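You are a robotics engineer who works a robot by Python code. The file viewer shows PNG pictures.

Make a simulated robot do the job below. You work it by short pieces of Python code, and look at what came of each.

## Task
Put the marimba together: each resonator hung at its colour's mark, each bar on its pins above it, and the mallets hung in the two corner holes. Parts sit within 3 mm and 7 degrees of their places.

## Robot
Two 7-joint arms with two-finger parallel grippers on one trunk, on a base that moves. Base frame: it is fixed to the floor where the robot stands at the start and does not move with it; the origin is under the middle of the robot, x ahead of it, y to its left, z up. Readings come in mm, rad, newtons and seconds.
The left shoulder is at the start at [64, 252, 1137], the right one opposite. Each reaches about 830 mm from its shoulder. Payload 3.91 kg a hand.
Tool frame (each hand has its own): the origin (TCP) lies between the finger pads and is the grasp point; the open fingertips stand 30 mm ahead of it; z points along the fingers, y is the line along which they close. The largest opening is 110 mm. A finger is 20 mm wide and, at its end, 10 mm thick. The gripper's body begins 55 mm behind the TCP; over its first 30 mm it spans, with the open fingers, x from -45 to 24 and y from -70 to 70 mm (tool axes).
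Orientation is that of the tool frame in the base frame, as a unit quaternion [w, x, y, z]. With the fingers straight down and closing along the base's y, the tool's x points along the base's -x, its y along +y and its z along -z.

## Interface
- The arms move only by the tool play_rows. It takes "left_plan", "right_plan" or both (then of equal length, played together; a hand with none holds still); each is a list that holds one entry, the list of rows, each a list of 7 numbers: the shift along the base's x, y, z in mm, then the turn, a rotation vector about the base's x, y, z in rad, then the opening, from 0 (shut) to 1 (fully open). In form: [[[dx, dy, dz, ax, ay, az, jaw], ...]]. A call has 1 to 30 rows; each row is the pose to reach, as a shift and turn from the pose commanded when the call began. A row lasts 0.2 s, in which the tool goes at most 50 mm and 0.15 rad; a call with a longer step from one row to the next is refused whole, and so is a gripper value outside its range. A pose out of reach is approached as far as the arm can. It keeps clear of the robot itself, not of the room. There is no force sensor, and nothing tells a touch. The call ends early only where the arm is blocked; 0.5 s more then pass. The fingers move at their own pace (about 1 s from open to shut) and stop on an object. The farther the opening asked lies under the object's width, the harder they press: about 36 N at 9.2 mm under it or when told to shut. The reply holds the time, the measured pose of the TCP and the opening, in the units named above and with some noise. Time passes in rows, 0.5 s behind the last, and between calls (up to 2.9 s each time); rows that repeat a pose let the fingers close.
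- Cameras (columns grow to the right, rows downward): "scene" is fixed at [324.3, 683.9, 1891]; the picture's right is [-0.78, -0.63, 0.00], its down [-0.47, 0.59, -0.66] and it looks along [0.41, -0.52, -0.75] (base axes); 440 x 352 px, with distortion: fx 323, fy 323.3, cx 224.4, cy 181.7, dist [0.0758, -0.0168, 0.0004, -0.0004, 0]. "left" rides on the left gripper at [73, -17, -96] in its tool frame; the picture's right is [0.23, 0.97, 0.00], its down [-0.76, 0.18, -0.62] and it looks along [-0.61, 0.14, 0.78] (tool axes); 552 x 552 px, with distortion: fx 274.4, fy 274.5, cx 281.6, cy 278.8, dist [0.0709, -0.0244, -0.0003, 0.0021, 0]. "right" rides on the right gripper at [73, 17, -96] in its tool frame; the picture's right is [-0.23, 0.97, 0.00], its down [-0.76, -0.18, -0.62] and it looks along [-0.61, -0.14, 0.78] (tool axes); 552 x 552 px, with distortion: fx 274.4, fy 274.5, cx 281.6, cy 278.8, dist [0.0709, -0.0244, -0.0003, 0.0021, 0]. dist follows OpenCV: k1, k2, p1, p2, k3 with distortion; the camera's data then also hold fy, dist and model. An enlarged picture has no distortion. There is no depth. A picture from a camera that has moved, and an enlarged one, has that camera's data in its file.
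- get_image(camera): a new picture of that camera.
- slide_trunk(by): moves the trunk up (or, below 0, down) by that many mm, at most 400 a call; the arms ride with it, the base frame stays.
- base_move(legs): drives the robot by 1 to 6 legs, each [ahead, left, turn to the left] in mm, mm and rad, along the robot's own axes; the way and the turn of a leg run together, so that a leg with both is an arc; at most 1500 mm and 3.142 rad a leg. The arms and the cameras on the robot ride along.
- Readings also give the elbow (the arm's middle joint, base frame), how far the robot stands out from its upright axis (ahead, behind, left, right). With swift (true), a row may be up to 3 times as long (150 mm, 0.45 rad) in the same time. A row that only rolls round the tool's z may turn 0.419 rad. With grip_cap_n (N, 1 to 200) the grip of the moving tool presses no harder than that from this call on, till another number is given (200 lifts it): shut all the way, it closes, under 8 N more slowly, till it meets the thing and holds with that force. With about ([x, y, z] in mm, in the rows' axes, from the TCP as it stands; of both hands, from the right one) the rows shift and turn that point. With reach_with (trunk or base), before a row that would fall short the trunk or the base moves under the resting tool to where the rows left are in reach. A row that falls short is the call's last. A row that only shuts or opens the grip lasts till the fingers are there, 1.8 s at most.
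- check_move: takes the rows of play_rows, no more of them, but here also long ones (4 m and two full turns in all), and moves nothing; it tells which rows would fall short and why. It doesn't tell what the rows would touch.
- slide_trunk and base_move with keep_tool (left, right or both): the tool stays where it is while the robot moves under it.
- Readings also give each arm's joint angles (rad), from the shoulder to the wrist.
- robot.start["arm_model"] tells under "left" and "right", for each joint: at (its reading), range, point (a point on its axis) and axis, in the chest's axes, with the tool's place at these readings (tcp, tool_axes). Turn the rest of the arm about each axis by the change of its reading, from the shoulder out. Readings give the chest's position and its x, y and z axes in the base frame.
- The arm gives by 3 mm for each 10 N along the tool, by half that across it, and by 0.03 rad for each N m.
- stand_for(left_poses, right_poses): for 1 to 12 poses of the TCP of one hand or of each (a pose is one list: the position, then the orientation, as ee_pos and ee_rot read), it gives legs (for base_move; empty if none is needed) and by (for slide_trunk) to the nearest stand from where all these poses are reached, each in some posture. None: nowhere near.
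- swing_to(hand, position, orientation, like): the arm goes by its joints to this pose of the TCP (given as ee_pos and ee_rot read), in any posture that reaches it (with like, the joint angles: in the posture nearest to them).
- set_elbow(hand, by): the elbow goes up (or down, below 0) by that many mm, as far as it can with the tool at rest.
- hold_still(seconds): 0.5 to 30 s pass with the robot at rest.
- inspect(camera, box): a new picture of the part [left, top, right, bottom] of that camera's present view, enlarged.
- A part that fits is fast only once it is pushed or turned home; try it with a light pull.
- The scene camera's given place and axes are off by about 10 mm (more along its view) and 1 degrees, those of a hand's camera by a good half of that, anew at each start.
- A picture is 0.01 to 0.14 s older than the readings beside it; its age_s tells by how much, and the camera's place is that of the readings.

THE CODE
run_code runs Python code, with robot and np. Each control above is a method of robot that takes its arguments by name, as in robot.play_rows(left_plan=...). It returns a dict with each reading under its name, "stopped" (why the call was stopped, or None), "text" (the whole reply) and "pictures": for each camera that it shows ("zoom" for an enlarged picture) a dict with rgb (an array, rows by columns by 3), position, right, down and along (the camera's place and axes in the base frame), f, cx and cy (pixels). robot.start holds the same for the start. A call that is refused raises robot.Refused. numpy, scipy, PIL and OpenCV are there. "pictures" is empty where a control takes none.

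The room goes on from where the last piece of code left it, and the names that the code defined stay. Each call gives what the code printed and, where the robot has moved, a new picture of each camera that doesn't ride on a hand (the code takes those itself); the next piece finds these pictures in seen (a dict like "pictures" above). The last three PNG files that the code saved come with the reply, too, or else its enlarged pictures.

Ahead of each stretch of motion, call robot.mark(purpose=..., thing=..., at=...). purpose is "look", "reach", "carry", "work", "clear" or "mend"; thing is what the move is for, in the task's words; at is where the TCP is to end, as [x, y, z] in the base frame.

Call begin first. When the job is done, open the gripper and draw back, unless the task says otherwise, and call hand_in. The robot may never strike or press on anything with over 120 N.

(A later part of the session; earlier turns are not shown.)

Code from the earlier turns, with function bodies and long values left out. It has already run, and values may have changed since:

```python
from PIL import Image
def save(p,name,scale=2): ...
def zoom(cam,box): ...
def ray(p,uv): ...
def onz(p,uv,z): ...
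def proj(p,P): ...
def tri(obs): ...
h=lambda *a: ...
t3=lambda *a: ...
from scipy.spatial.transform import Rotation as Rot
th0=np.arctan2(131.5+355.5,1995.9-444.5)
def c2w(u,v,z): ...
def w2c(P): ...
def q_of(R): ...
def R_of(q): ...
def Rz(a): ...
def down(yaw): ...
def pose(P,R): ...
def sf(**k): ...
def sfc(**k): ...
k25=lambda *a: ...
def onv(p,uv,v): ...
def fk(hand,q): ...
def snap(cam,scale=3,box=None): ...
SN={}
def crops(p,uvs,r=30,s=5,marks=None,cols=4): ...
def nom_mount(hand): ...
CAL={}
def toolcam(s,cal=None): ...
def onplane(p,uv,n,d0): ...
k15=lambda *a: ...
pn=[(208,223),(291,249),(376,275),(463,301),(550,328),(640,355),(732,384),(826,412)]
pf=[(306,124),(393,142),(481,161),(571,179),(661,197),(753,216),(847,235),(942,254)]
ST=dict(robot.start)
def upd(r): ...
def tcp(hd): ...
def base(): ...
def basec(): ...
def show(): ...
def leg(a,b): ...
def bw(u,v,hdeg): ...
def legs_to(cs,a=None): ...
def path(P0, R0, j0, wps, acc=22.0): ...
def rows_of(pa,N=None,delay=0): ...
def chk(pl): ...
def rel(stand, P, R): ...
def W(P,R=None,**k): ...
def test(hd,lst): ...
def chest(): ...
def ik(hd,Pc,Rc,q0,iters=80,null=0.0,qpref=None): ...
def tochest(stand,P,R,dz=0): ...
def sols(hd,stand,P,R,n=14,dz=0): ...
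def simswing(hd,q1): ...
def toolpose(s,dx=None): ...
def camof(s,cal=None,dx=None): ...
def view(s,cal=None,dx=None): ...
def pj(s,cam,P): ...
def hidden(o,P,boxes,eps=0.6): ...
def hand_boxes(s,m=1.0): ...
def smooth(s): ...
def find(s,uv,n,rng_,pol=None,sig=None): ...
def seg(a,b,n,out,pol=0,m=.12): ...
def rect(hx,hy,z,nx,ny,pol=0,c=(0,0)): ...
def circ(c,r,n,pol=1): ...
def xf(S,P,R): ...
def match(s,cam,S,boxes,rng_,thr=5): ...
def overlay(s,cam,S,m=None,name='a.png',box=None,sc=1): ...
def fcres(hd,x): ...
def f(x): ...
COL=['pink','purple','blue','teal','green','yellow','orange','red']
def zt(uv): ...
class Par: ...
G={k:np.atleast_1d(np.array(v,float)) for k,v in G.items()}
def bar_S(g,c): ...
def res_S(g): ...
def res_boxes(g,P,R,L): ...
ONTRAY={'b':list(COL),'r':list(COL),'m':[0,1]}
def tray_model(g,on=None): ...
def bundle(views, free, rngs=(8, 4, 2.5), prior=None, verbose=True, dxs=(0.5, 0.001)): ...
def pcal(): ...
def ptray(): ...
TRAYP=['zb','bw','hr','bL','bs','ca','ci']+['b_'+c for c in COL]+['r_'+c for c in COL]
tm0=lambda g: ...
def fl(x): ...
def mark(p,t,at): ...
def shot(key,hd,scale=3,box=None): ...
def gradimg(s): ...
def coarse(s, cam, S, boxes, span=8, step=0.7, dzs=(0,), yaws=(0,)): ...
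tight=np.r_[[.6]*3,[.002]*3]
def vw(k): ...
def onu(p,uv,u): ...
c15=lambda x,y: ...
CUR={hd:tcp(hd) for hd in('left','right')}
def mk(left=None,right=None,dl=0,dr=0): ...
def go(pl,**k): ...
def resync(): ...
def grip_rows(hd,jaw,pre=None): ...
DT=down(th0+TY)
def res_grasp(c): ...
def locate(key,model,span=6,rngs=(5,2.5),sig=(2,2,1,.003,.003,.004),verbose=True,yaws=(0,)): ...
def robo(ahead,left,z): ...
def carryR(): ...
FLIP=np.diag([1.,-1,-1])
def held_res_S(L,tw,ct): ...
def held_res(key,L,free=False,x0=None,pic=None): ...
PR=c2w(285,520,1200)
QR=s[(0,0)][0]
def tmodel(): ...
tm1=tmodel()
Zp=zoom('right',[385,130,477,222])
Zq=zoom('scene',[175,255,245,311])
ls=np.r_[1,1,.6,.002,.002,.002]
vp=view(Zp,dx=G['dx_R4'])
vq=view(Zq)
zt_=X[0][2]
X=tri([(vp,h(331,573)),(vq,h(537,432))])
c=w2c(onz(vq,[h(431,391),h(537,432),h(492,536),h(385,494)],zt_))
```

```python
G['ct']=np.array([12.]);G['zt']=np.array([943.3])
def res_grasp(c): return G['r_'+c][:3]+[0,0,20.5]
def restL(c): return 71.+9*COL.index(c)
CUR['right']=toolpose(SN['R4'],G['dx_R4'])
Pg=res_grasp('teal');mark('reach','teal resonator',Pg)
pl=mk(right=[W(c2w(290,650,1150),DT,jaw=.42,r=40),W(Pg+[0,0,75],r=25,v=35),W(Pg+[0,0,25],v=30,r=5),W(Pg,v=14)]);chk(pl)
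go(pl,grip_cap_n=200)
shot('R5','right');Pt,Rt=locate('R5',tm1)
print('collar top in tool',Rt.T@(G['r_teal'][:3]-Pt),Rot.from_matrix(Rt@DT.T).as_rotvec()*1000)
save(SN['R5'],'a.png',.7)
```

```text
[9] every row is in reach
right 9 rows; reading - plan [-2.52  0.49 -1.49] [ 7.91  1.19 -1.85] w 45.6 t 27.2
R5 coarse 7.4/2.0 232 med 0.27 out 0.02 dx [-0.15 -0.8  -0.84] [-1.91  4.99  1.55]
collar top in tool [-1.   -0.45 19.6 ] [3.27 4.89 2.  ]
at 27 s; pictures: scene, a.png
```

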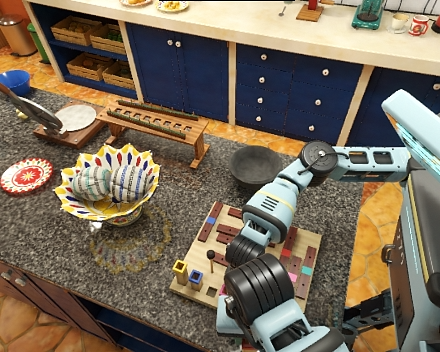

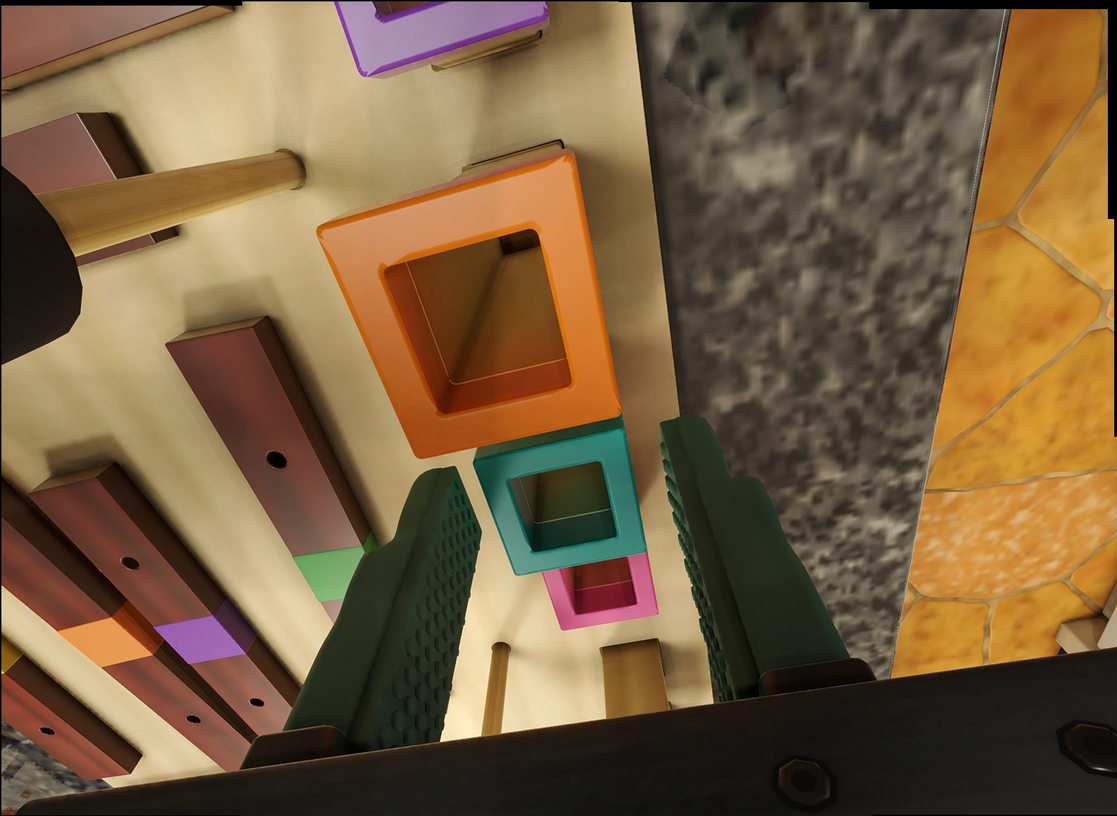

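```python
CUR['right']=(Pt,Rt)
go(grip_rows('right',0.),grip_cap_n=15)
if 29<ST['right_width']<34:
    shot('R6','right')
    Pc=robo(450,-170,1255);mark('carry','teal resonator',Pc)
    pl=mk(right=[W(Pt+[0,0,30],v=14,r=5),W(Pt+[0,0,170],v=40,r=45),W(Pc,carryR())]);chk(pl)
    go(pl);show();shot('R7','right')
    Image.fromarray(np.hstack([SN['R6']['rgb'][300:950,550:1100],SN['R7']['rgb'][300:950,550:1100]])).save('a.png')
ONTRAY['r'].remove('teal');tm2=tmodel()
```

```text
right 1 rows; reading - plan [-1.63  0.62 -0.6 ] [ 4.64 -3.69 -3.86] w 31.2 t 28.4
[16] every row is in reach
right 16 rows; reading - plan [-0.33 -0.3  -1.3 ] [-0.    0.   -5.35] w 31.2 t 32.0
t 32.0 base [-162.44  496.23    7.95] chest [148.0, 72.3, 1241.1]
left [ 403.7  517.  1290. ] c [ 222.39  844.67 1290.  ] yaw -71.94 z [-0.0027, -0.0009, -1.0] w 31.1 q [2.429, 0.881, -1.689, 1.682, 2.021, -1.888, -0.541] elb [ -12.79 1008.   1372.  ]
right [ 620.   108.3 1253.7] c [ 306.35  389.95 1253.7 ] yaw -72.35 z [0.0, 0.0, -1.0] w 31.2 q [2.416, 0.6, -1.791, 1.651, 2.08, -1.672, 2.423] elb [ 159.8   121.41 1400.4 ]
at 32 s; pictures: scene, a.png
```

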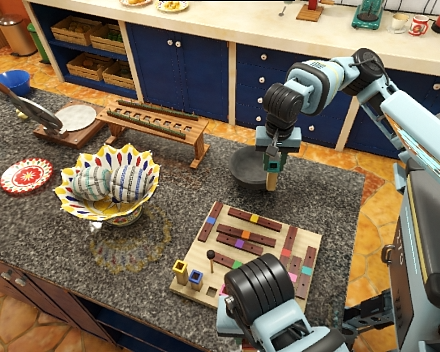

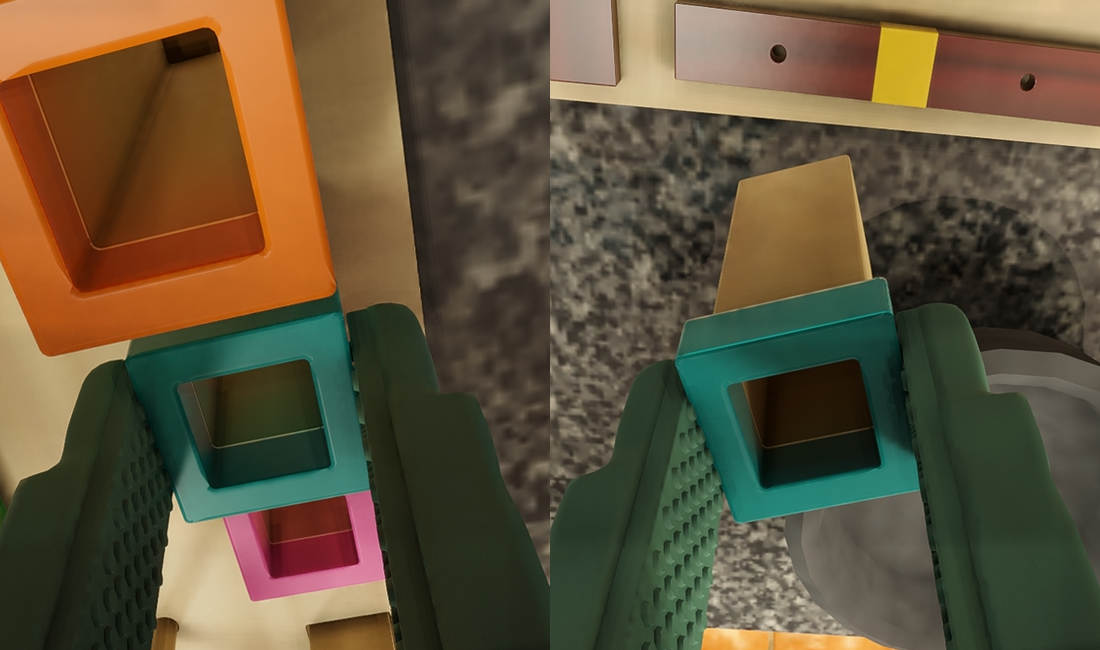

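```python
Zt=zoom('scene',[238,140,311,198]);Zt['cam']='scene';save(Zt,'a.png',3)
H=held_res('R7',90,True,(-1,-.4,19.6),'b.png')
vf=view(SN['Sf'])
# frame height: pin spacing must match the bars' holes
for z in(1075,1080,1085,1090):
    a=w2c(onz(vf,[k15(*x) for x in pn],z));b=w2c(onz(vf,[k15(*x) for x in pf],z));print(z,np.linalg.norm(a-b,axis=1).mean(),G['bs'].mean(),((a+b)/2)[[0,-1]])
```

```text
R7 98 med 0.16 out 0.06 top [-0.96 -0.53 19.61] rot [ 2.35 11.25  0.52] L,tw,ct [85.27 25.4  11.05] bottom [ -0.    -0.73 104.87]
1075 99.59407842238821 98.77233143743705 [[1042.92  138.07 1075.  ]
 [ 715.85  138.18 1075.  ]]
1080 98.97995540333906 98.77233143743705 [[1037.7   143.52 1080.  ]
 [ 712.64  143.64 1080.  ]]
1085 98.36583238428997 98.77233143743705 [[1032.47  148.98 1085.  ]
 [ 709.43  149.1  1085.  ]]
1090 97.75170936524086 98.77233143743705 [[1027.24  154.44 1090.  ]
 [ 706.22  154.55 1090.  ]]
at 32 s; pictures: a.png, b.png
```

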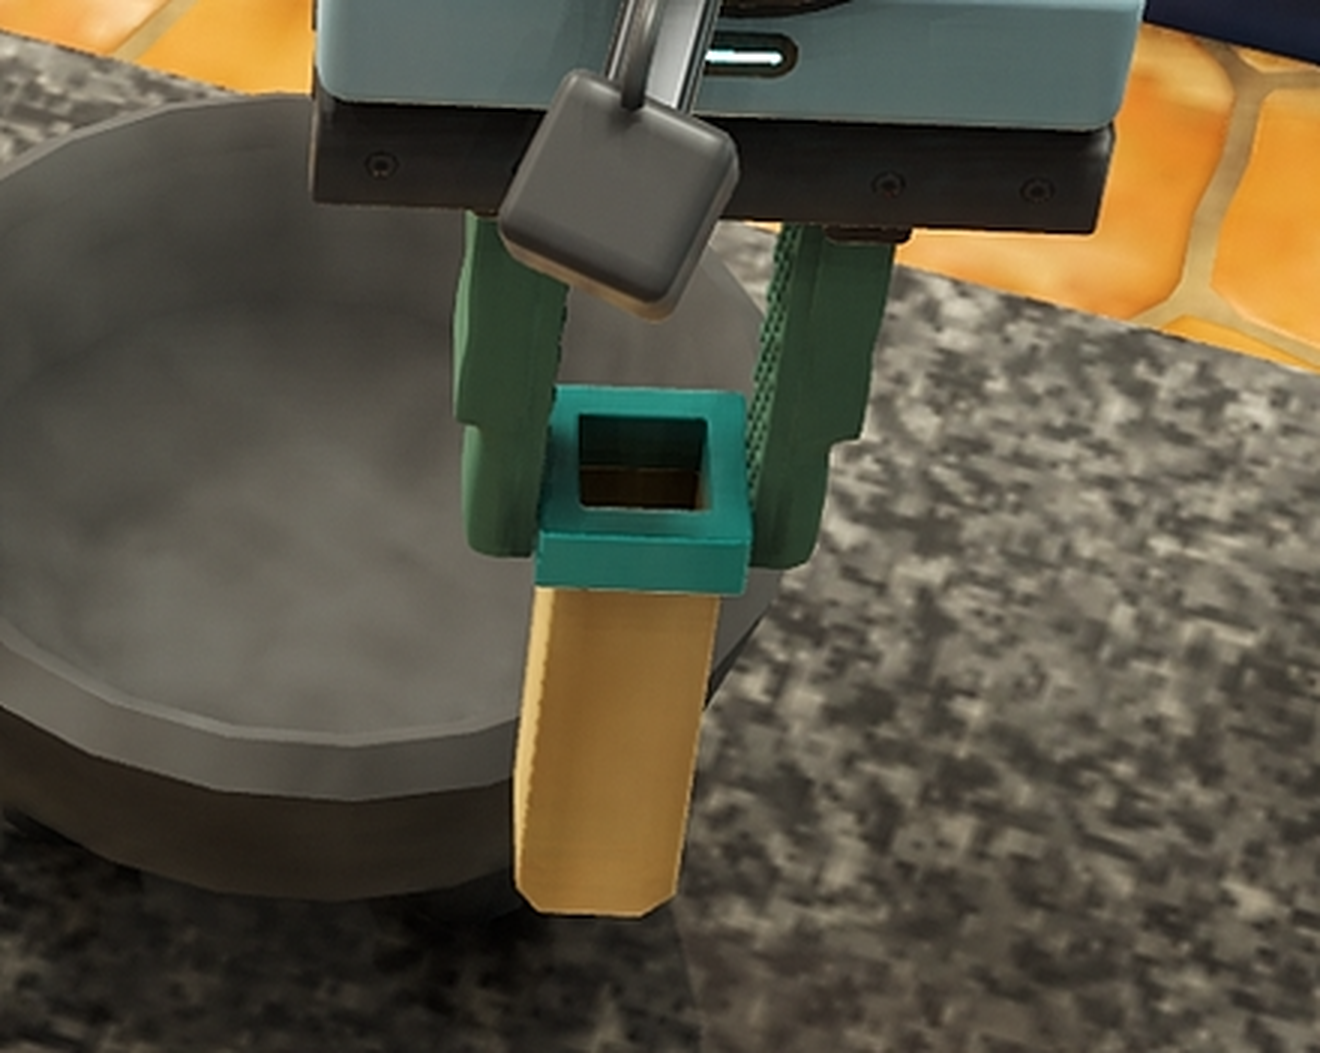

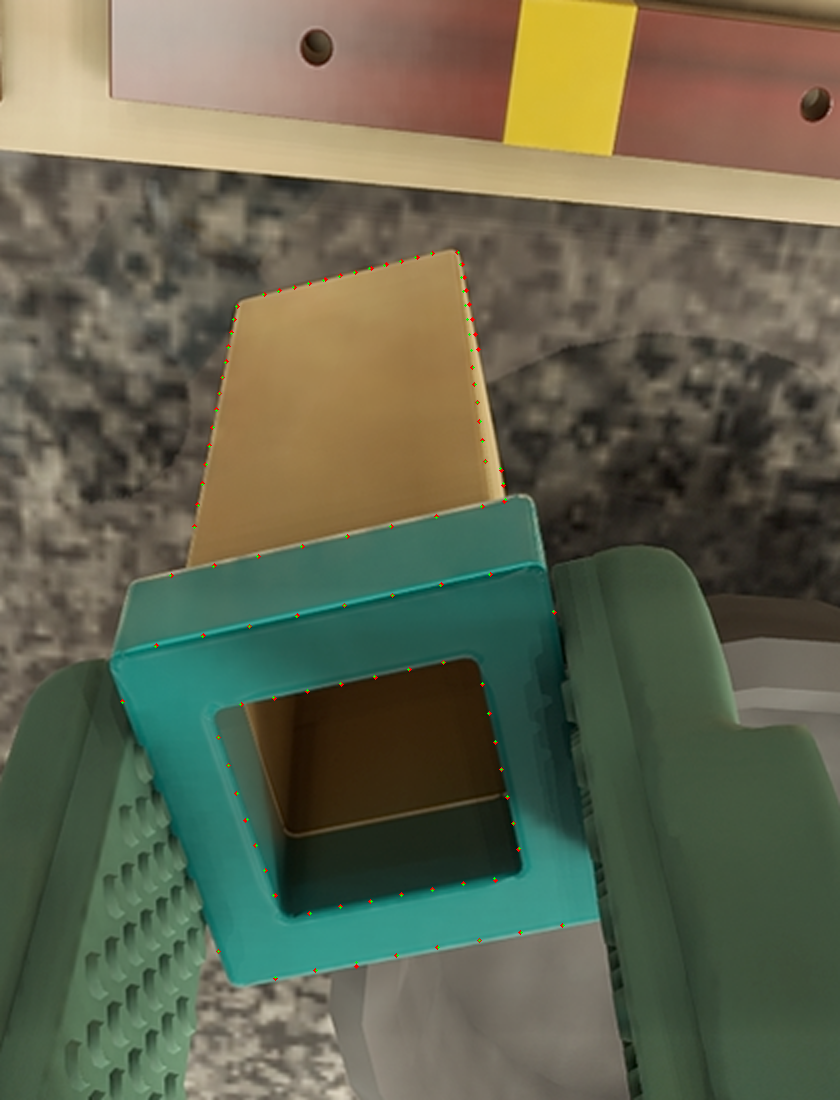

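```python
v_=view(SN['R0']);print('cabinet corner',w2c(onz(v_,[(957,290)],0)),'counter corner',w2c(onz(v_,[(1010,128)],913)),'doors',w2c(onz(v_,[(1104,657)],100)))
B1=(620,-305,80)
L=legs_to([(-170,35,0),(180,-315,90),B1]);print(L)
k3=lambda *a:(np.array(a,float)+.5)/3-.5
Pt,Rt=locate('R7',tm2);P_=Pt+Rt@H[0];n_=Rt[:,0]
X=onplane(view(Zt),[k3(537,536),k3(750,541),k3(537,586),k3(745,594)],n_,(P_+16*n_)@n_);print((X-P_)@Rt)
X=onplane(view(Zt),[k3(552,592),k3(719,596),k3(521,892),k3(676,897)],n_,(P_+12.8*n_)@n_);print((X-P_)@Rt)
X=onplane(view(Zt),[k3(540,914),k3(645,917)],n_,(P_+9*n_)@n_);print((X-P_)@Rt)
```

```text
cabinet corner [204.63  26.79   0.  ] counter corner [  9.25  -3.21 913.  ] doors [755.8   15.59 100.  ]
[[-39.56840821641134, -459.96224848302603, -0.13883107735851558], [-7.347051345955317e-14, -549.7787143782139, 1.5707963267948966], [48.371845861792536, -438.00983736236225, -0.17453292519943275]]
R7 coarse 7.7/2.5 252 med 0.29 out 0.06 dx [2.21 1.95 1.14] [-2.6   0.96  0.68]
[[ 16.    16.42   0.16]
 [ 16.   -15.73  -0.75]
 [ 16.    15.46  11.29]
 [ 16.   -16.31  11.06]]
[[ 12.8   12.7   15.91]
 [ 12.8  -12.9   15.18]
 [ 12.8   11.4   88.14]
 [ 12.8  -13.81  87.59]]
[[ 9.    7.38 98.06]
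 [ 9.   -9.87 97.57]]
at 32 s; pictures: none, as the robot has not moved
```

```python
SLOT0={c:c2w(1036-46.35*i,145.4,1062) for i,c in enumerate(COL)}
mark('carry','red and teal resonators',SLOT0['teal']+[0,0,190])
r=upd(robot.base_move(legs=legs_to([(-172,35,8),(180,-315,80),B1])));show();resync()
shot('R8','right');shot('L7','left')
save(SN['R8'],'a.png',1);save(SN['L7'],'b.png',.6)
```

```text
t 45.4 base [ 622.7  -315.8    79.46] chest [1133.3, -466.2, 1240.5]
left [ 794.  -83. 1289.] c [ 415.07  155.32 1289.  ] yaw -0.18 z [0.0023, -0.0017, -1.0] w 31.1 q [2.429, 0.881, -1.689, 1.682, 2.021, -1.888, -0.541] elb [ 181.83  -14.74 1372.8 ]
right [1250.3   -7.5 1255.2] c [ 873.04   90.69 1255.2 ] yaw -0.63 z [-0.0003, 0.002, -1.0] w 31.2 q [2.416, 0.599, -1.791, 1.651, 2.08, -1.672, 2.421] elb [1081.17 -132.07 1397.5 ]
at 45 s; pictures: scene, a.png, b.png
```

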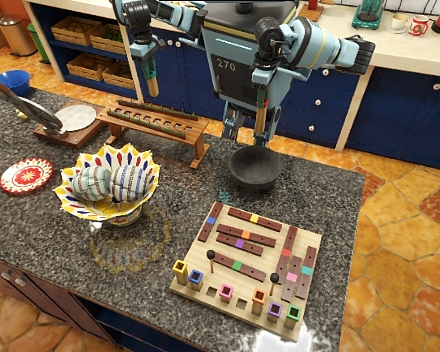

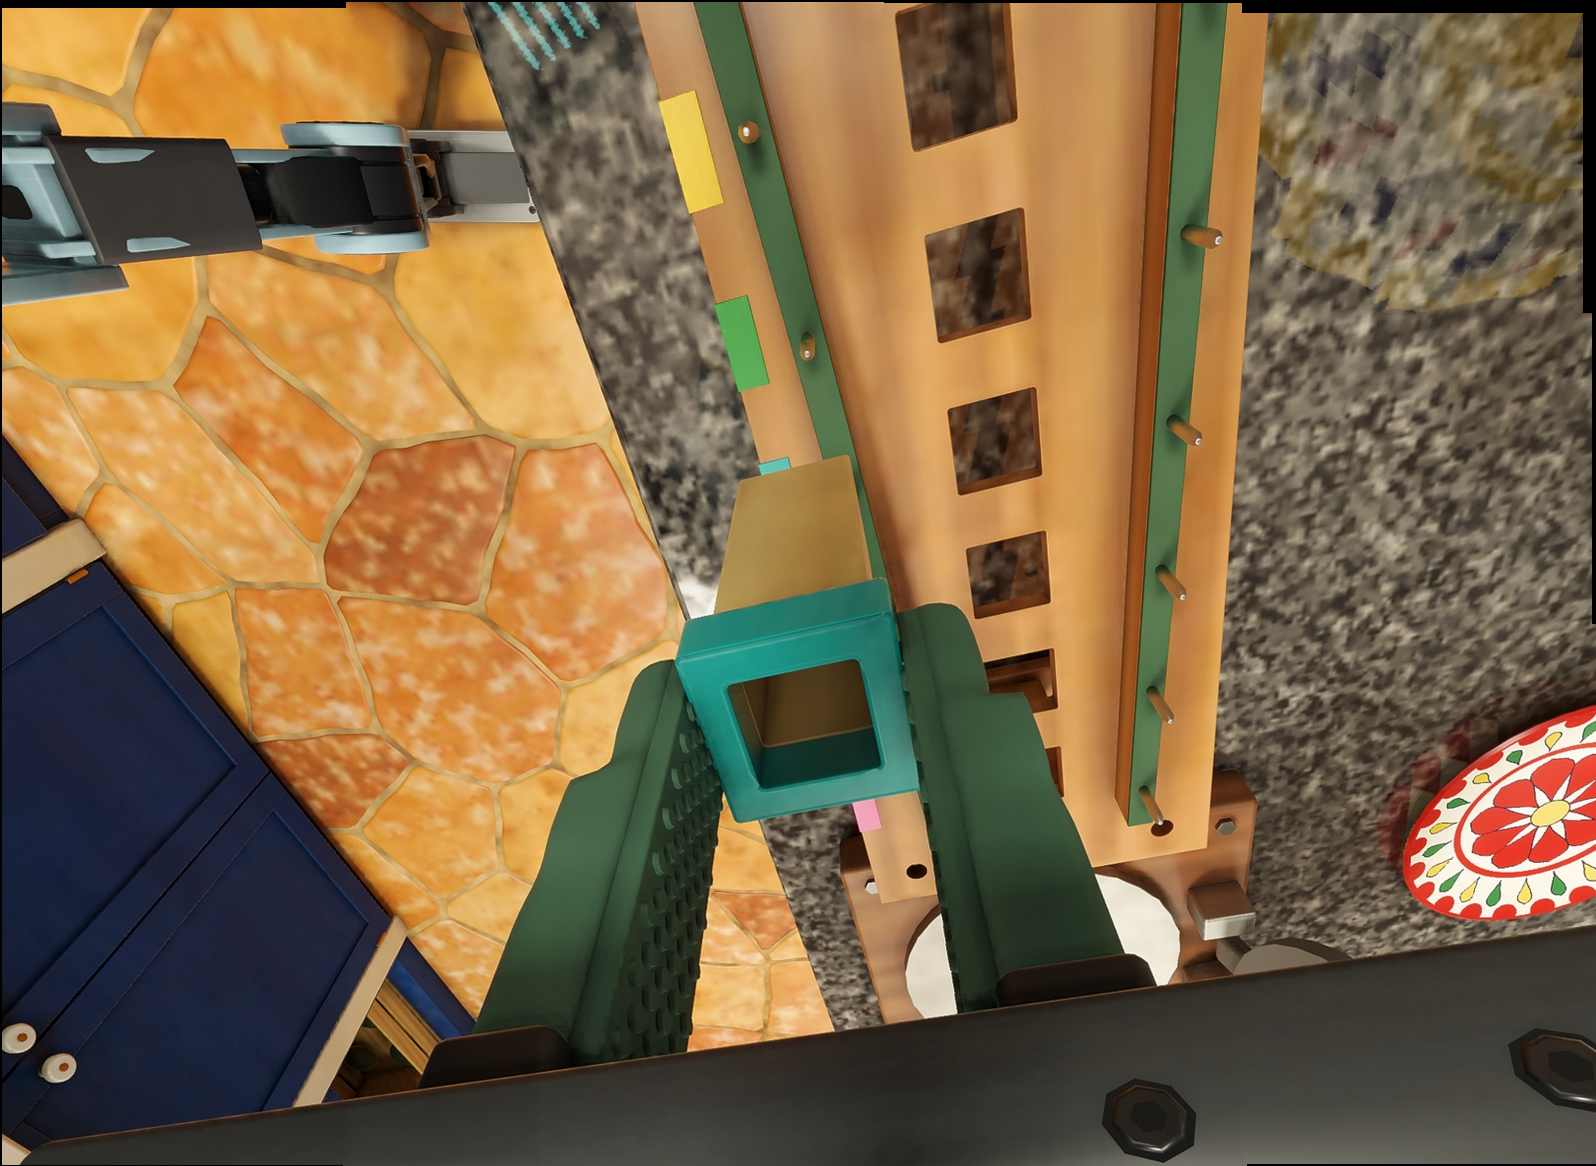

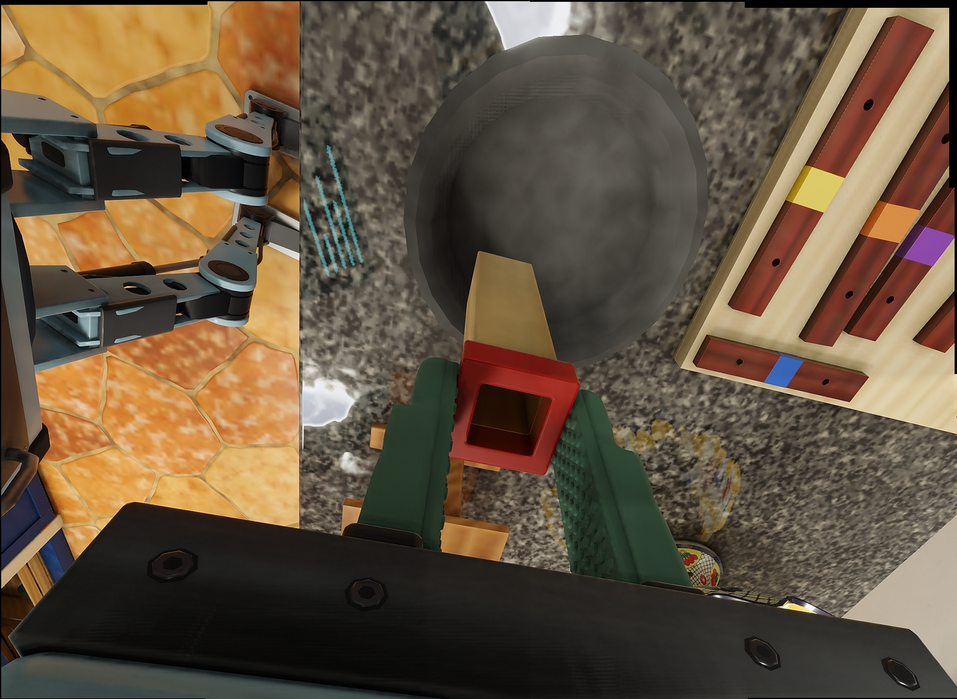

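```python
v8=view(SN['R8']);vf=view(SN['Sf'])
def T2(a,b): X=tri([(v8,a),(vf,k15(*b))]);return np.r_[w2c(X[0]),X[1][0]]
print('corner hole A',T2((1161,828),(125,258)));print('corner hole B',T2((916,871),(261,126)));print('deck corner',T2((1206,848),(70,277)))
for a,b in zip([(1147,793),(1154,693),(1163,571),(1175,423),(1190,233)],pn): print('pin base',T2(a,b))
for a,b in zip([(1161,823),(1170,720),(1183,597),(1198,440),(1217,240)],[(197,186),(281,212),(366,236),(454,262),(543,290)]): print('pin tip',T2(a,b))
zd=1062
print(w2c(onz(v8,[(924,235),(1025,207),(1031,318),(938,343),(947,409),(1036,387),(1042,477),(957,495)],zd)))
print('deck',w2c(onz(v8,[(881,903),(1206,848),(1266,20),(640,20)],zd)),w2c(onz(vf,[k15(941,508),k15(1080,297),k15(70,277)],zd)))
print('rail',w2c(onz(v8,[(1128,826),(1149,823),(1182,20),(1226,20),(700,20),(743,20)],1082)))
print('mark',w2c(onz(v8,[(659,100),(695,91),(723,204),(691,213)],zd)))
```

```text
corner hole A [1073.21  204.3  1064.      0.67]
corner hole B [1072.66   94.88 1064.65    0.91]
deck corner [1089.87  224.28 1063.57    0.02]
pin base [1030.78  190.76 1086.13    0.13]
pin base [ 985.1   192.91 1085.41    0.07]
pin base [ 938.92  195.13 1085.12    0.09]
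pin base [ 893.08  197.28 1085.2     0.22]
pin base [ 847.39  199.72 1084.96    0.02]
pin tip [1030.36  190.   1105.49    0.42]
pin tip [ 984.41  192.22 1104.89    0.53]
pin tip [ 938.57  194.47 1105.78    0.44]
pin tip [ 892.47  196.59 1105.86    0.32]
pin tip [ 847.08  198.89 1105.08    0.02]
[[ 833.94  135.88 1062.  ]
 [ 834.27  163.68 1062.  ]
 [ 861.28  163.31 1062.  ]
 [ 861.22  135.84 1062.  ]
 [ 879.98  135.95 1062.  ]
 [ 880.28  163.42 1062.  ]
 [ 907.96  163.42 1062.  ]
 [ 907.1   135.55 1062.  ]]
deck [[1090.81   74.98 1062.  ]
 [1091.51  224.94 1062.  ]
 [ 810.89  224.05 1062.  ]
 [ 774.54   75.08 1062.  ]] [[ 650.58  221.58 1062.  ]
 [ 652.5    70.8  1062.  ]
 [1091.55  222.77 1062.  ]]
rail [[1050.55  184.7  1082.  ]
 [1050.97  193.1  1082.  ]
 [ 806.02  197.24 1082.  ]
 [ 808.4   206.98 1082.  ]
 [ 780.05   90.79 1082.  ]
 [ 782.36  100.27 1082.  ]]
mark [[ 789.63   74.37 1062.  ]
 [ 790.17   83.88 1062.  ]
 [ 814.03   83.74 1062.  ]
 [ 813.85   74.62 1062.  ]]
at 45 s; pictures: none, as the robot has not moved
```

```python
G.update({k:np.atleast_1d(np.array(v,float)) for k,v in dict(F=np.r_[c2w(1030.7-161,149.6,1064.5),th0+np.radians(-.1)],fp=46,fa=13.6,fh=20.6,frw=4.6,fs=(81.3,116.2),fpr=2.,fd=(-219,220,74.2),fc=(203.3,54.6,5.)).items()})
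PLACED={'r':[],'b':[],'m':[]}
def Fpose(g=None): g=g or G;return g['F'][:3],Rz(g['F'][3])
def slotx(i,g=None): g=g or G;return (3.5-i)*g['fp'][0]
def pinsp(i,g=None): g=g or G;return g['fs'][0]+(g['fs'][1]-g['fs'][0])*i/7
def fmodel(key,held=None,placed=None):
    pl={k:list(v) for k,v in (placed or PLACED).items()};o_w=camof(SN[key])[0];Pf,Rf=Fpose();o=Rf.T@(o_w-Pf)
    use=[(i,sg) for i in range(8) for sg in(-1,1) if np.hypot(slotx(i)-o[0],sg*pinsp(i)/2-o[1])>.3*(o[2]-30) and COL[i] not in pl['b']]
    HB_=[]
    if held is not None:
        Pt,Rt=toolpose(SN[key]);HB_=[(Pt+Rt@c,Rt@R,hs+1.5) for c,R,hs in held]
    def fn(g):
        S=[];B=[];a=g['fa'][0];fh=g['fh'][0];rw=g['frw'][0];x0,x1,hw=g['fd'];I=np.eye(3)
        for i,c in enumerate(COL):
            x=slotx(i,g)
            if c in pl['r']: B.append((np.array([x,0,6]),I,np.array([17.5,17.5,6.5])))
            else: S.append(rect(a,a,0,6,6,0,(x,0)))
            if c in pl['b']: B.append((np.array([x,0,fh+6]),I,np.array([15.5,g['bL'][i]/2+2,6.5])))
        for sg in(-1,1):
            pa=np.array([slotx(-.3,g),sg*pinsp(-.3,g)/2,fh]);pb=np.array([slotx(7.3,g),sg*pinsp(7.3,g)/2,fh])
            for e in(-1,1): S.append(seg(pa+[0,e*rw,0],pb+[0,e*rw,0],36,(0,e,0),m=.01))
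            B.append(((pa+pb)/2-[0,0,fh/2],Rz(np.arctan2(*(pa-pb)[1::-1])),np.array([np.linalg.norm(pa-pb)/2+5,rw,fh/2])))
            S.append(seg((x0,sg*hw,0),(x1,sg*hw,0),24,(0,sg,0),m=.02))
            if (sg+1)//2 not in pl['m']: S.append(circ((g['fc'][0],sg*g['fc'][1],0),g['fc'][2],12))
            else: B.append((np.array([g['fc'][0],sg*g['fc'][1],11]),I,np.array([14,14,12.])))
        S+=[seg((x0,-hw,0),(x0,hw,0),10,(-1,0,0)),seg((x1,-hw,0),(x1,hw,0),10,(1,0,0))]
        for i,sg in use:
            p=np.array([slotx(i,g),sg*pinsp(i,g)/2,fh]);d=p-o;n=np.array([-d[1],d[0],0]);n/=np.linalg.norm(n)
            for e in(-1,1): S.append(seg(p+e*n*g['fpr'][0]+[0,0,1],p+e*n*g['fpr'][0]+[0,0,14],4,e*n))
        P,R=Fpose(g);return xf(np.vstack(S),P,R),[(P+R@c,R@Q,hs) for c,Q,hs in B]+HB_
    return fn
def strL(c): return restL(c)-10
G['tw']=np.array([25.4]);G['ct']=np.array([11.05])
HR=held_res('R8',strL('teal'),False,(-1,-.4,19.6));HL=held_res('L7',strL('red'),False,(-.8,0,21.5))
hbR=res_boxes(G,HR[0],HR[1],restL('teal'));hbL=res_boxes(G,HL[0],HL[1],restL('red'))
f8=fmodel('R8',hbR);fS=fmodel('Sf');locate('R8',f8,span=3)
FRP=['F','fp','fa','fh','frw','fs','fpr','fd','fc']
def pframe(): print('F',w2c(G['F'][:3]),np.degrees(G['F'][3]-th0).round(2),{k:G[k].round(2).tolist() for k in FRP[1:]})
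pr=lambda g:np.r_[(g['fs']-G['bs'][[0,7]])/.1]
M=bundle([('R8',f8),('Sf',fS)],FRP,rngs=(6,3,2.5),prior=pr,dxs=dict(R8=ls*1.5,Sf=tight));pframe()
overlay(SN['R8'],camof(SN['R8'],dx=G['dx_R8']),f8(G)[0],M['R8'],'a.png',[620,0,1300,930],1.5);overlay(SN['Sf'],camof(SN['Sf']),fS(G)[0],M['Sf'],'b.png',[30,30,740,370],2)
```

```text
R8 92 med 0.34 out 0.17 top [-0.85 -0.47 19.33] rot [4.76 1.1  0.84] L,tw,ct [88.   25.4  11.05] bottom [ -0.75  -0.89 107.32]
L7 100 med 0.35 out 0.02 top [-0.34  0.24 21.31] rot [ 9.42  0.08 -2.56] L,tw,ct [124.    25.4   11.05] bottom [ -0.33  -0.93 145.31]
R8 coarse 7.4/3.9 242 med 0.40 out 0.12 dx [-1.23  2.12  3.33] [-12.71  -0.83  -3.73]
R8 225 med 0.11 out 0.01 dx [ 1.7  -1.11  2.02] [-2.52  0.75  0.43]
Sf 538 med 0.12 out 0.01 dx [0. 0. 0.] [0. 0. 0.]
F [ 871.69  147.58 1063.58] 0.1 {'fp': [46.07], 'fa': [13.76], 'fh': [20.05], 'frw': [4.84], 'fs': [81.37, 116.17], 'fpr': [1.95], 'fd': [-220.33, 220.49, 75.15], 'fc': [203.51, 55.26, 4.5]}
at 45 s; pictures: a.png, b.png
```

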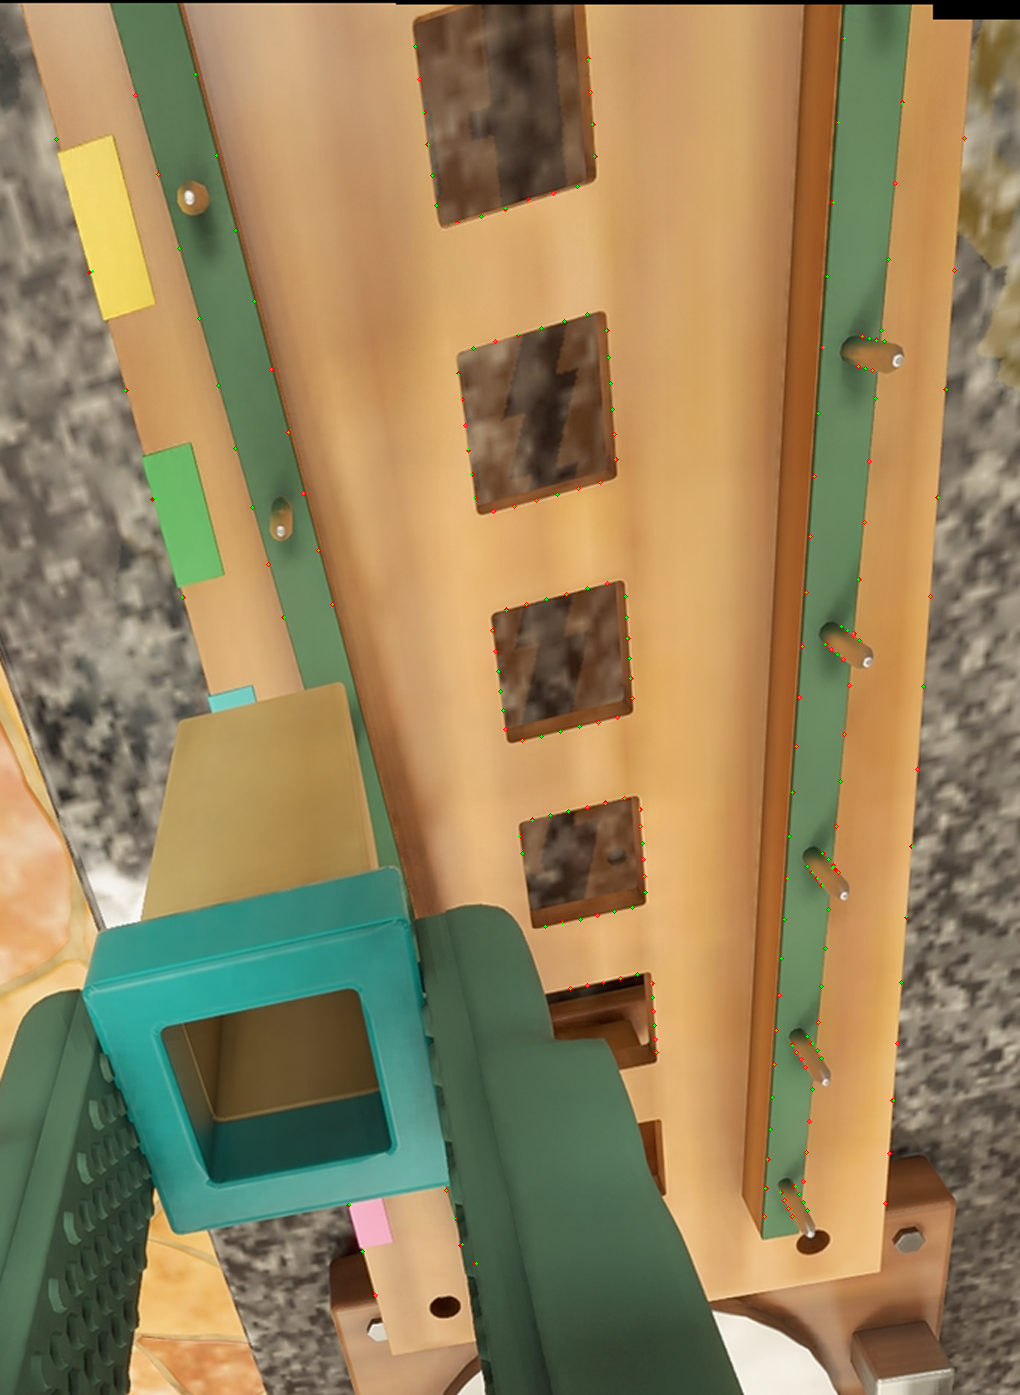

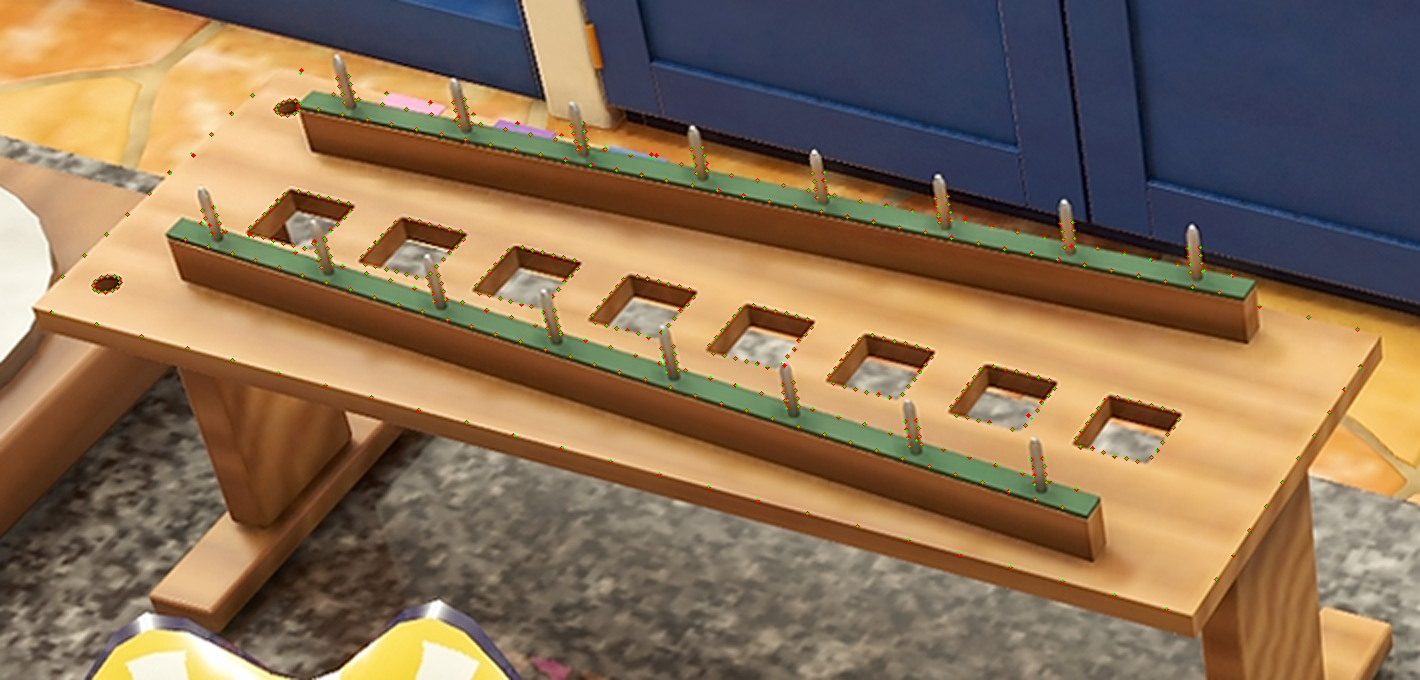

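```python
def held_res_S(L,tw,ct,side=0):
    a=G['ca'][0]/2;w=tw/2
    S=[rect(a,a,0,8,8),rect(G['ci'][0]/2,G['ci'][0]/2,0,7,7,1),seg((a,-a,-ct),(a,a,-ct),8,(0,0,-1)),seg((w,-w,-L),(w,w,-L),12,(0,0,-1))]
    g=SIDE[0]   # +1: camera on the part's +y side
    S+=[seg((w,-g*(w-.25),-20),(w,-g*(w-.25),-L),16,(0,-g,0),m=.03),seg((-w+1,g*w,-20),(-w+1,g*w,-L),16,(0,g,0),m=.03)]
    return np.vstack(S)
SIDE=[1]
def inhand(key,c,x0=(-.5,0,20.5),pic=None):
    SIDE[0]=1 if SN[key]['cam']=='left' else -1
    return held_res(key,strL(c),False,x0,pic)
HR=inhand('R7','teal',HR[0]);HR=inhand('R8','teal',HR[0]);HL=inhand('L6','red',HL[0]);HL=inhand('L7','red',HL[0],'a.png')
def seat_pose(c,H,h=0.):
    # tool pose with the held resonator's collar h above the deck, upright over its hole
    Pf,Rf=Fpose();top=Pf+Rf@[slotx(COL.index(c)),0,11.7+h]
    Rp=Rf@Rz(np.pi)                      # part's x is the tool's x, which points along -u
    rv=Rot.from_matrix(H[1]@FLIP.T).as_rotvec()*[.6,.8,.5]
    Rt=Rp@(Rot.from_rotvec(rv).as_matrix()@FLIP).T
    mid=H[0]-H[1][:,2]*H[2]*.6
    return top-[0,0,H[2]*.6]-Rt@mid,Rt
CUR['right']=toolpose(SN['R8'],G['dx_R8'])
c='teal';Ph,Rh=seat_pose(c,HR,restL(c)-11.7+8);mark('carry','teal resonator',seat_pose(c,HR)[0]);print(w2c(Ph))
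pl=mk(right=[W(Ph+[0,0,48],Rh,r=18,v=35),W(Ph,v=20)]);chk(pl);go(pl)
shot('R9','right');f9=fmodel('R9',hbR);Pt,Rt=locate('R9',f9,span=4);HR=inhand('R9','teal',HR[0])
Ph,Rh=seat_pose(c,HR,restL(c)-11.7+8);print('error',Pt-Ph,Rot.from_matrix(Rt@Rh.T).as_rotvec()*1000)
overlay(SN['R9'],camof(SN['R9'],dx=G['dx_R9']),SN['R9']['S'],SN['R9']['m'],'b.png',[400,0,1200,950],1.3)
```

```text
R7 83 med 0.22 out 0.00 top [-1.12 -0.58 19.9 ] rot [11.57  2.75  2.61] L,tw,ct [88.   25.4  11.05] bottom [ -0.88  -1.59 107.89]
R8 85 med 0.25 out 0.15 top [-0.94 -0.5  19.44] rot [9.68 1.56 0.29] L,tw,ct [88.   25.4  11.05] bottom [ -0.8   -1.35 107.44]
L6 85 med 0.24 out 0.08 top [ 0.34  0.09 19.48] rot [ 8.05 -2.    6.26] L,tw,ct [124.    25.4   11.05] bottom [  0.1   -0.91 143.48]
L7 91 med 0.29 out 0.02 top [-0.31  0.26 21.26] rot [ 6.83 -0.09  6.5 ] L,tw,ct [124.    25.4   11.05] bottom [ -0.32  -0.59 145.26]
[ 893.78  148.21 1189.03]
[6] every row is in reach
right 6 rows; reading - plan [-0.77  1.71 -2.43] [ 6.55 -2.67 -5.1 ] w 31.2 t 47.1
R9 coarse 7.5/2.9 172 med 0.20 out 0.02 dx [0.9  0.03 2.02] [-0.1   3.16  2.  ]
R9 84 med 0.35 out 0.11 top [-0.73 -0.48 19.11] rot [8.9  0.84 0.45] L,tw,ct [88.   25.4  11.05] bottom [ -0.65  -1.26 107.1 ]
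error [ 1.77  0.99 -0.14] [ 5.74  1.32 -4.39]
at 47 s; pictures: scene, a.png, b.png
```

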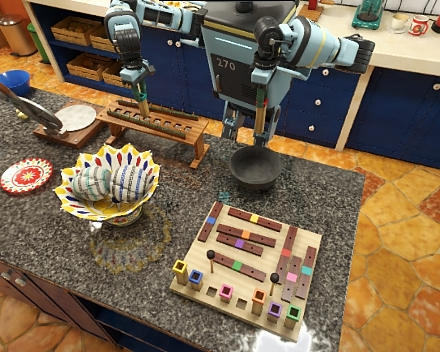

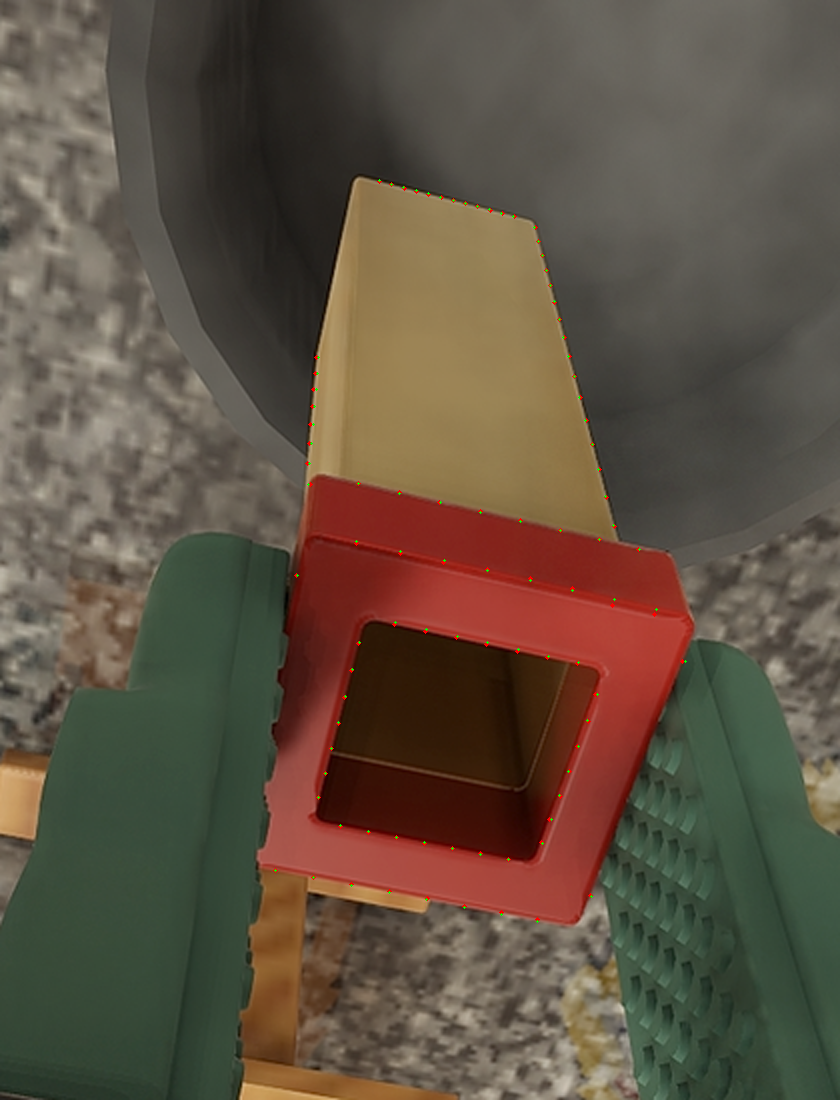

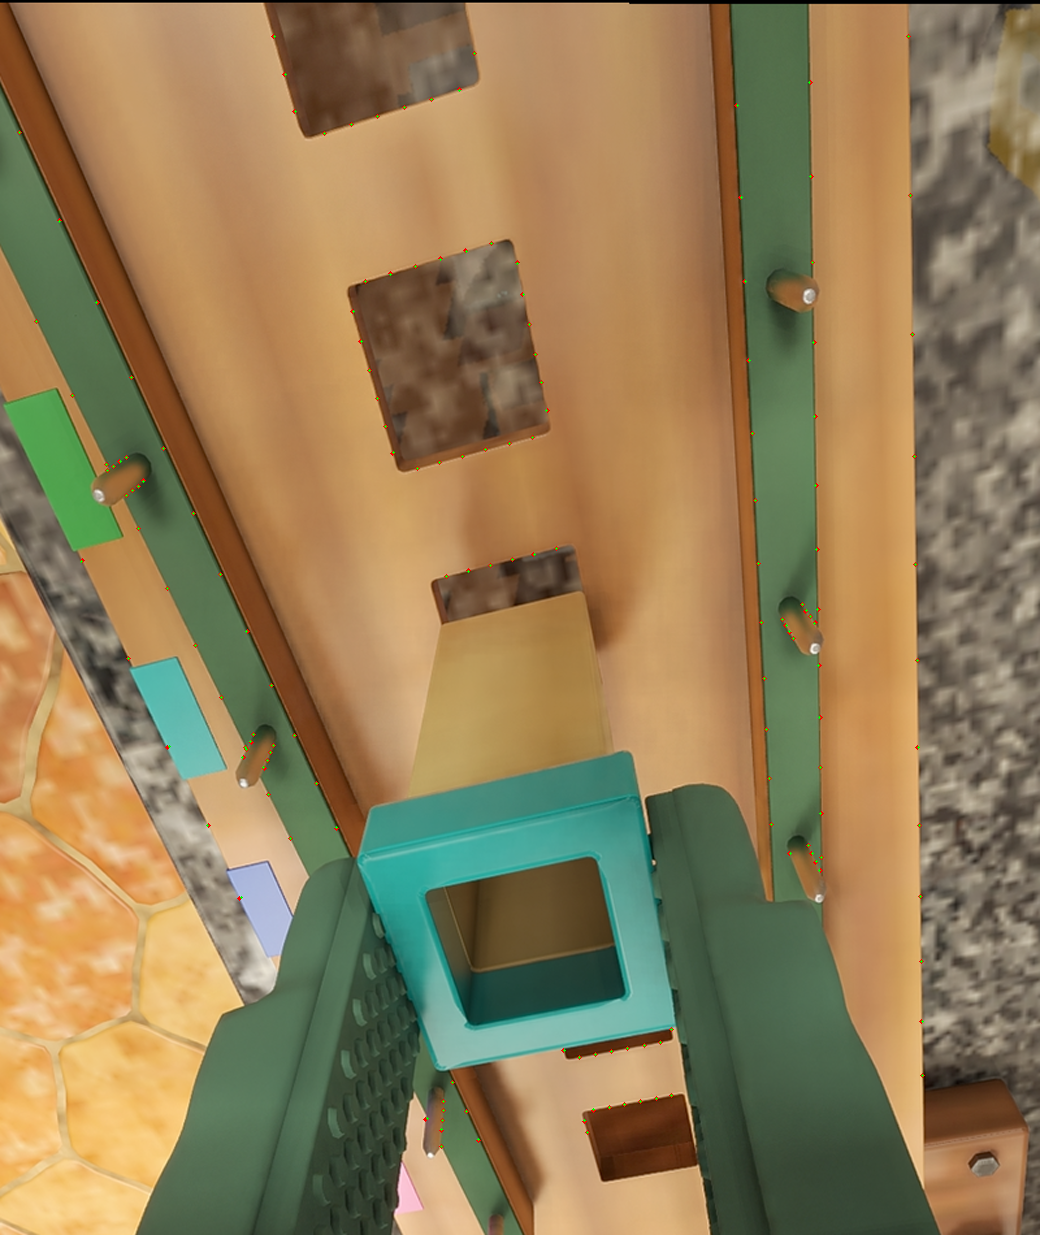

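```python
CUR['right']=(Pt,Rt)
P1,R1=seat_pose(c,HR,restL(c)-11.7+2);P2,_=seat_pose(c,HR,25)
go(mk(right=[W(P1,R1,v=8,r=1),W(P2+[0,0,45],v=10,r=1),W(P2,v=20)]))
shot('R10','right');f10=fmodel('R10',hbR);Pt,Rt=locate('R10',f10,span=4);H2=inhand('R10','teal',HR[0])
print('error',Pt-P2,Rot.from_matrix(Rt@R1.T).as_rotvec()*1000)
overlay(SN['R10'],camof(SN['R10'],dx=G['dx_R10']),SN['R10']['S'],SN['R10']['m'],'b.png',[300,0,1300,1000],1)
```

```text
right 6 rows; reading - plan [-3.18 -0.83 -1.69] [-7.27 -1.28  3.04] w 31.2 t 48.6
R10 coarse 6.6/2.2 136 med 0.40 out 0.04 dx [ 2.9  -0.47  2.1 ] [-1.27  2.92  0.57]
R10 60 med 0.27 out 0.12 top [-0.54 -0.47 18.75] rot [0.11 6.95 2.34] L,tw,ct [88.   25.4  11.05] bottom [  0.07  -0.48 106.75]
error [-0.59  0.07  0.27] [-8.94  2.25  3.3 ]
at 49 s; pictures: scene, b.png
```

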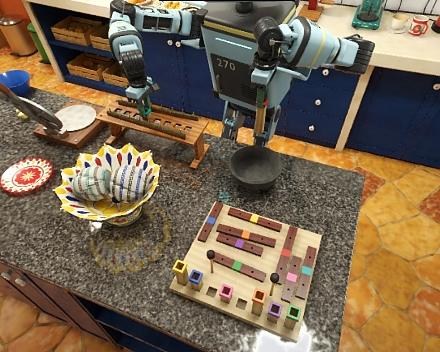

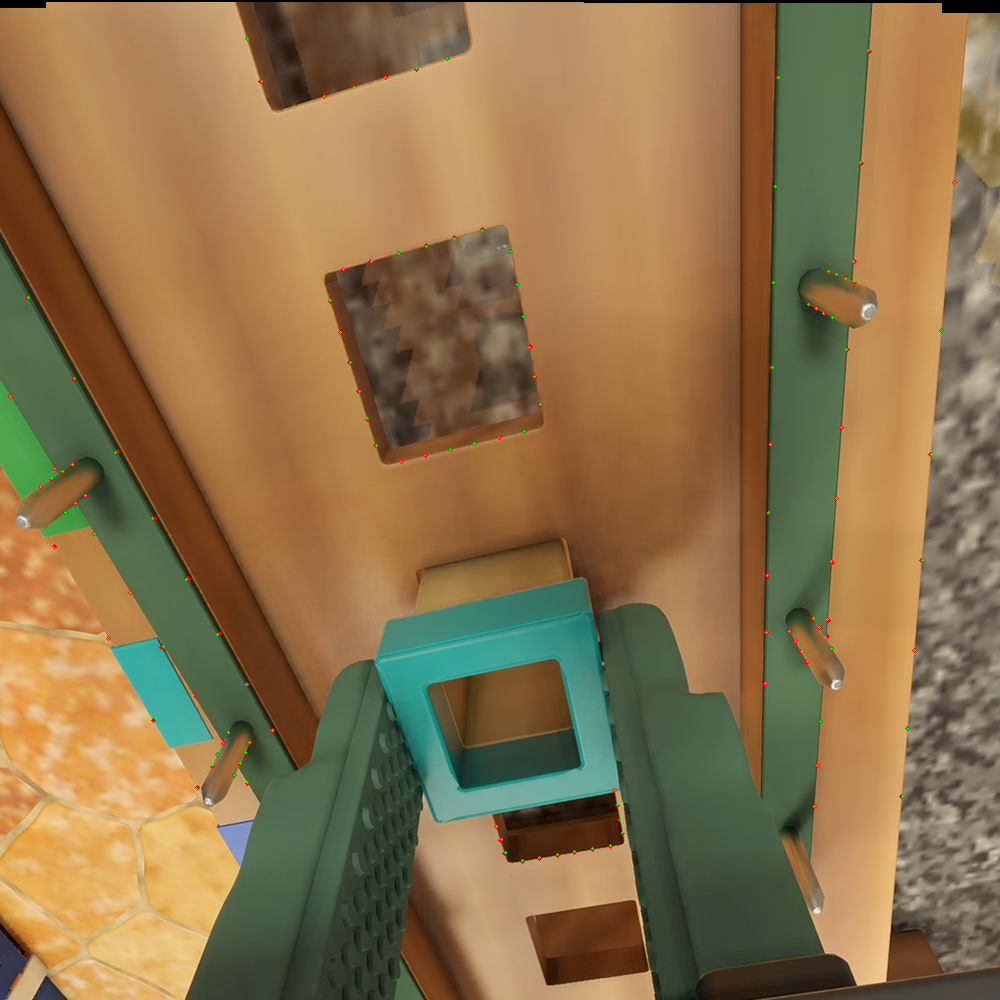

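```python
CUR['right']=(Pt,Rt)
P3,_=seat_pose(c,HR,.2)
go(grip_rows('right',.39,mk(right=[W(P3,Rt,v=10)])))
shot('R11','right');PLACED['r'].append('teal');Pt,Rt=locate('R11',fmodel('R11',hbR),span=4)
print('error',Pt-P3)
save(SN['R11']['rgb'][300:1000,450:1200],'a.png',1.3)
```

```text
right 4 rows; reading - plan [-1.78 -1.53  0.31] [ 3.96 -5.2  -0.25] w 43.1 t 49.7
R11 coarse 5.1/2.2 111 med 0.34 out 0.06 dx [ 2.67 -0.1   2.13] [-0.99 -0.46  2.64]
error [ 0.78 -1.1   1.51]
at 50 s; pictures: scene, a.png
```

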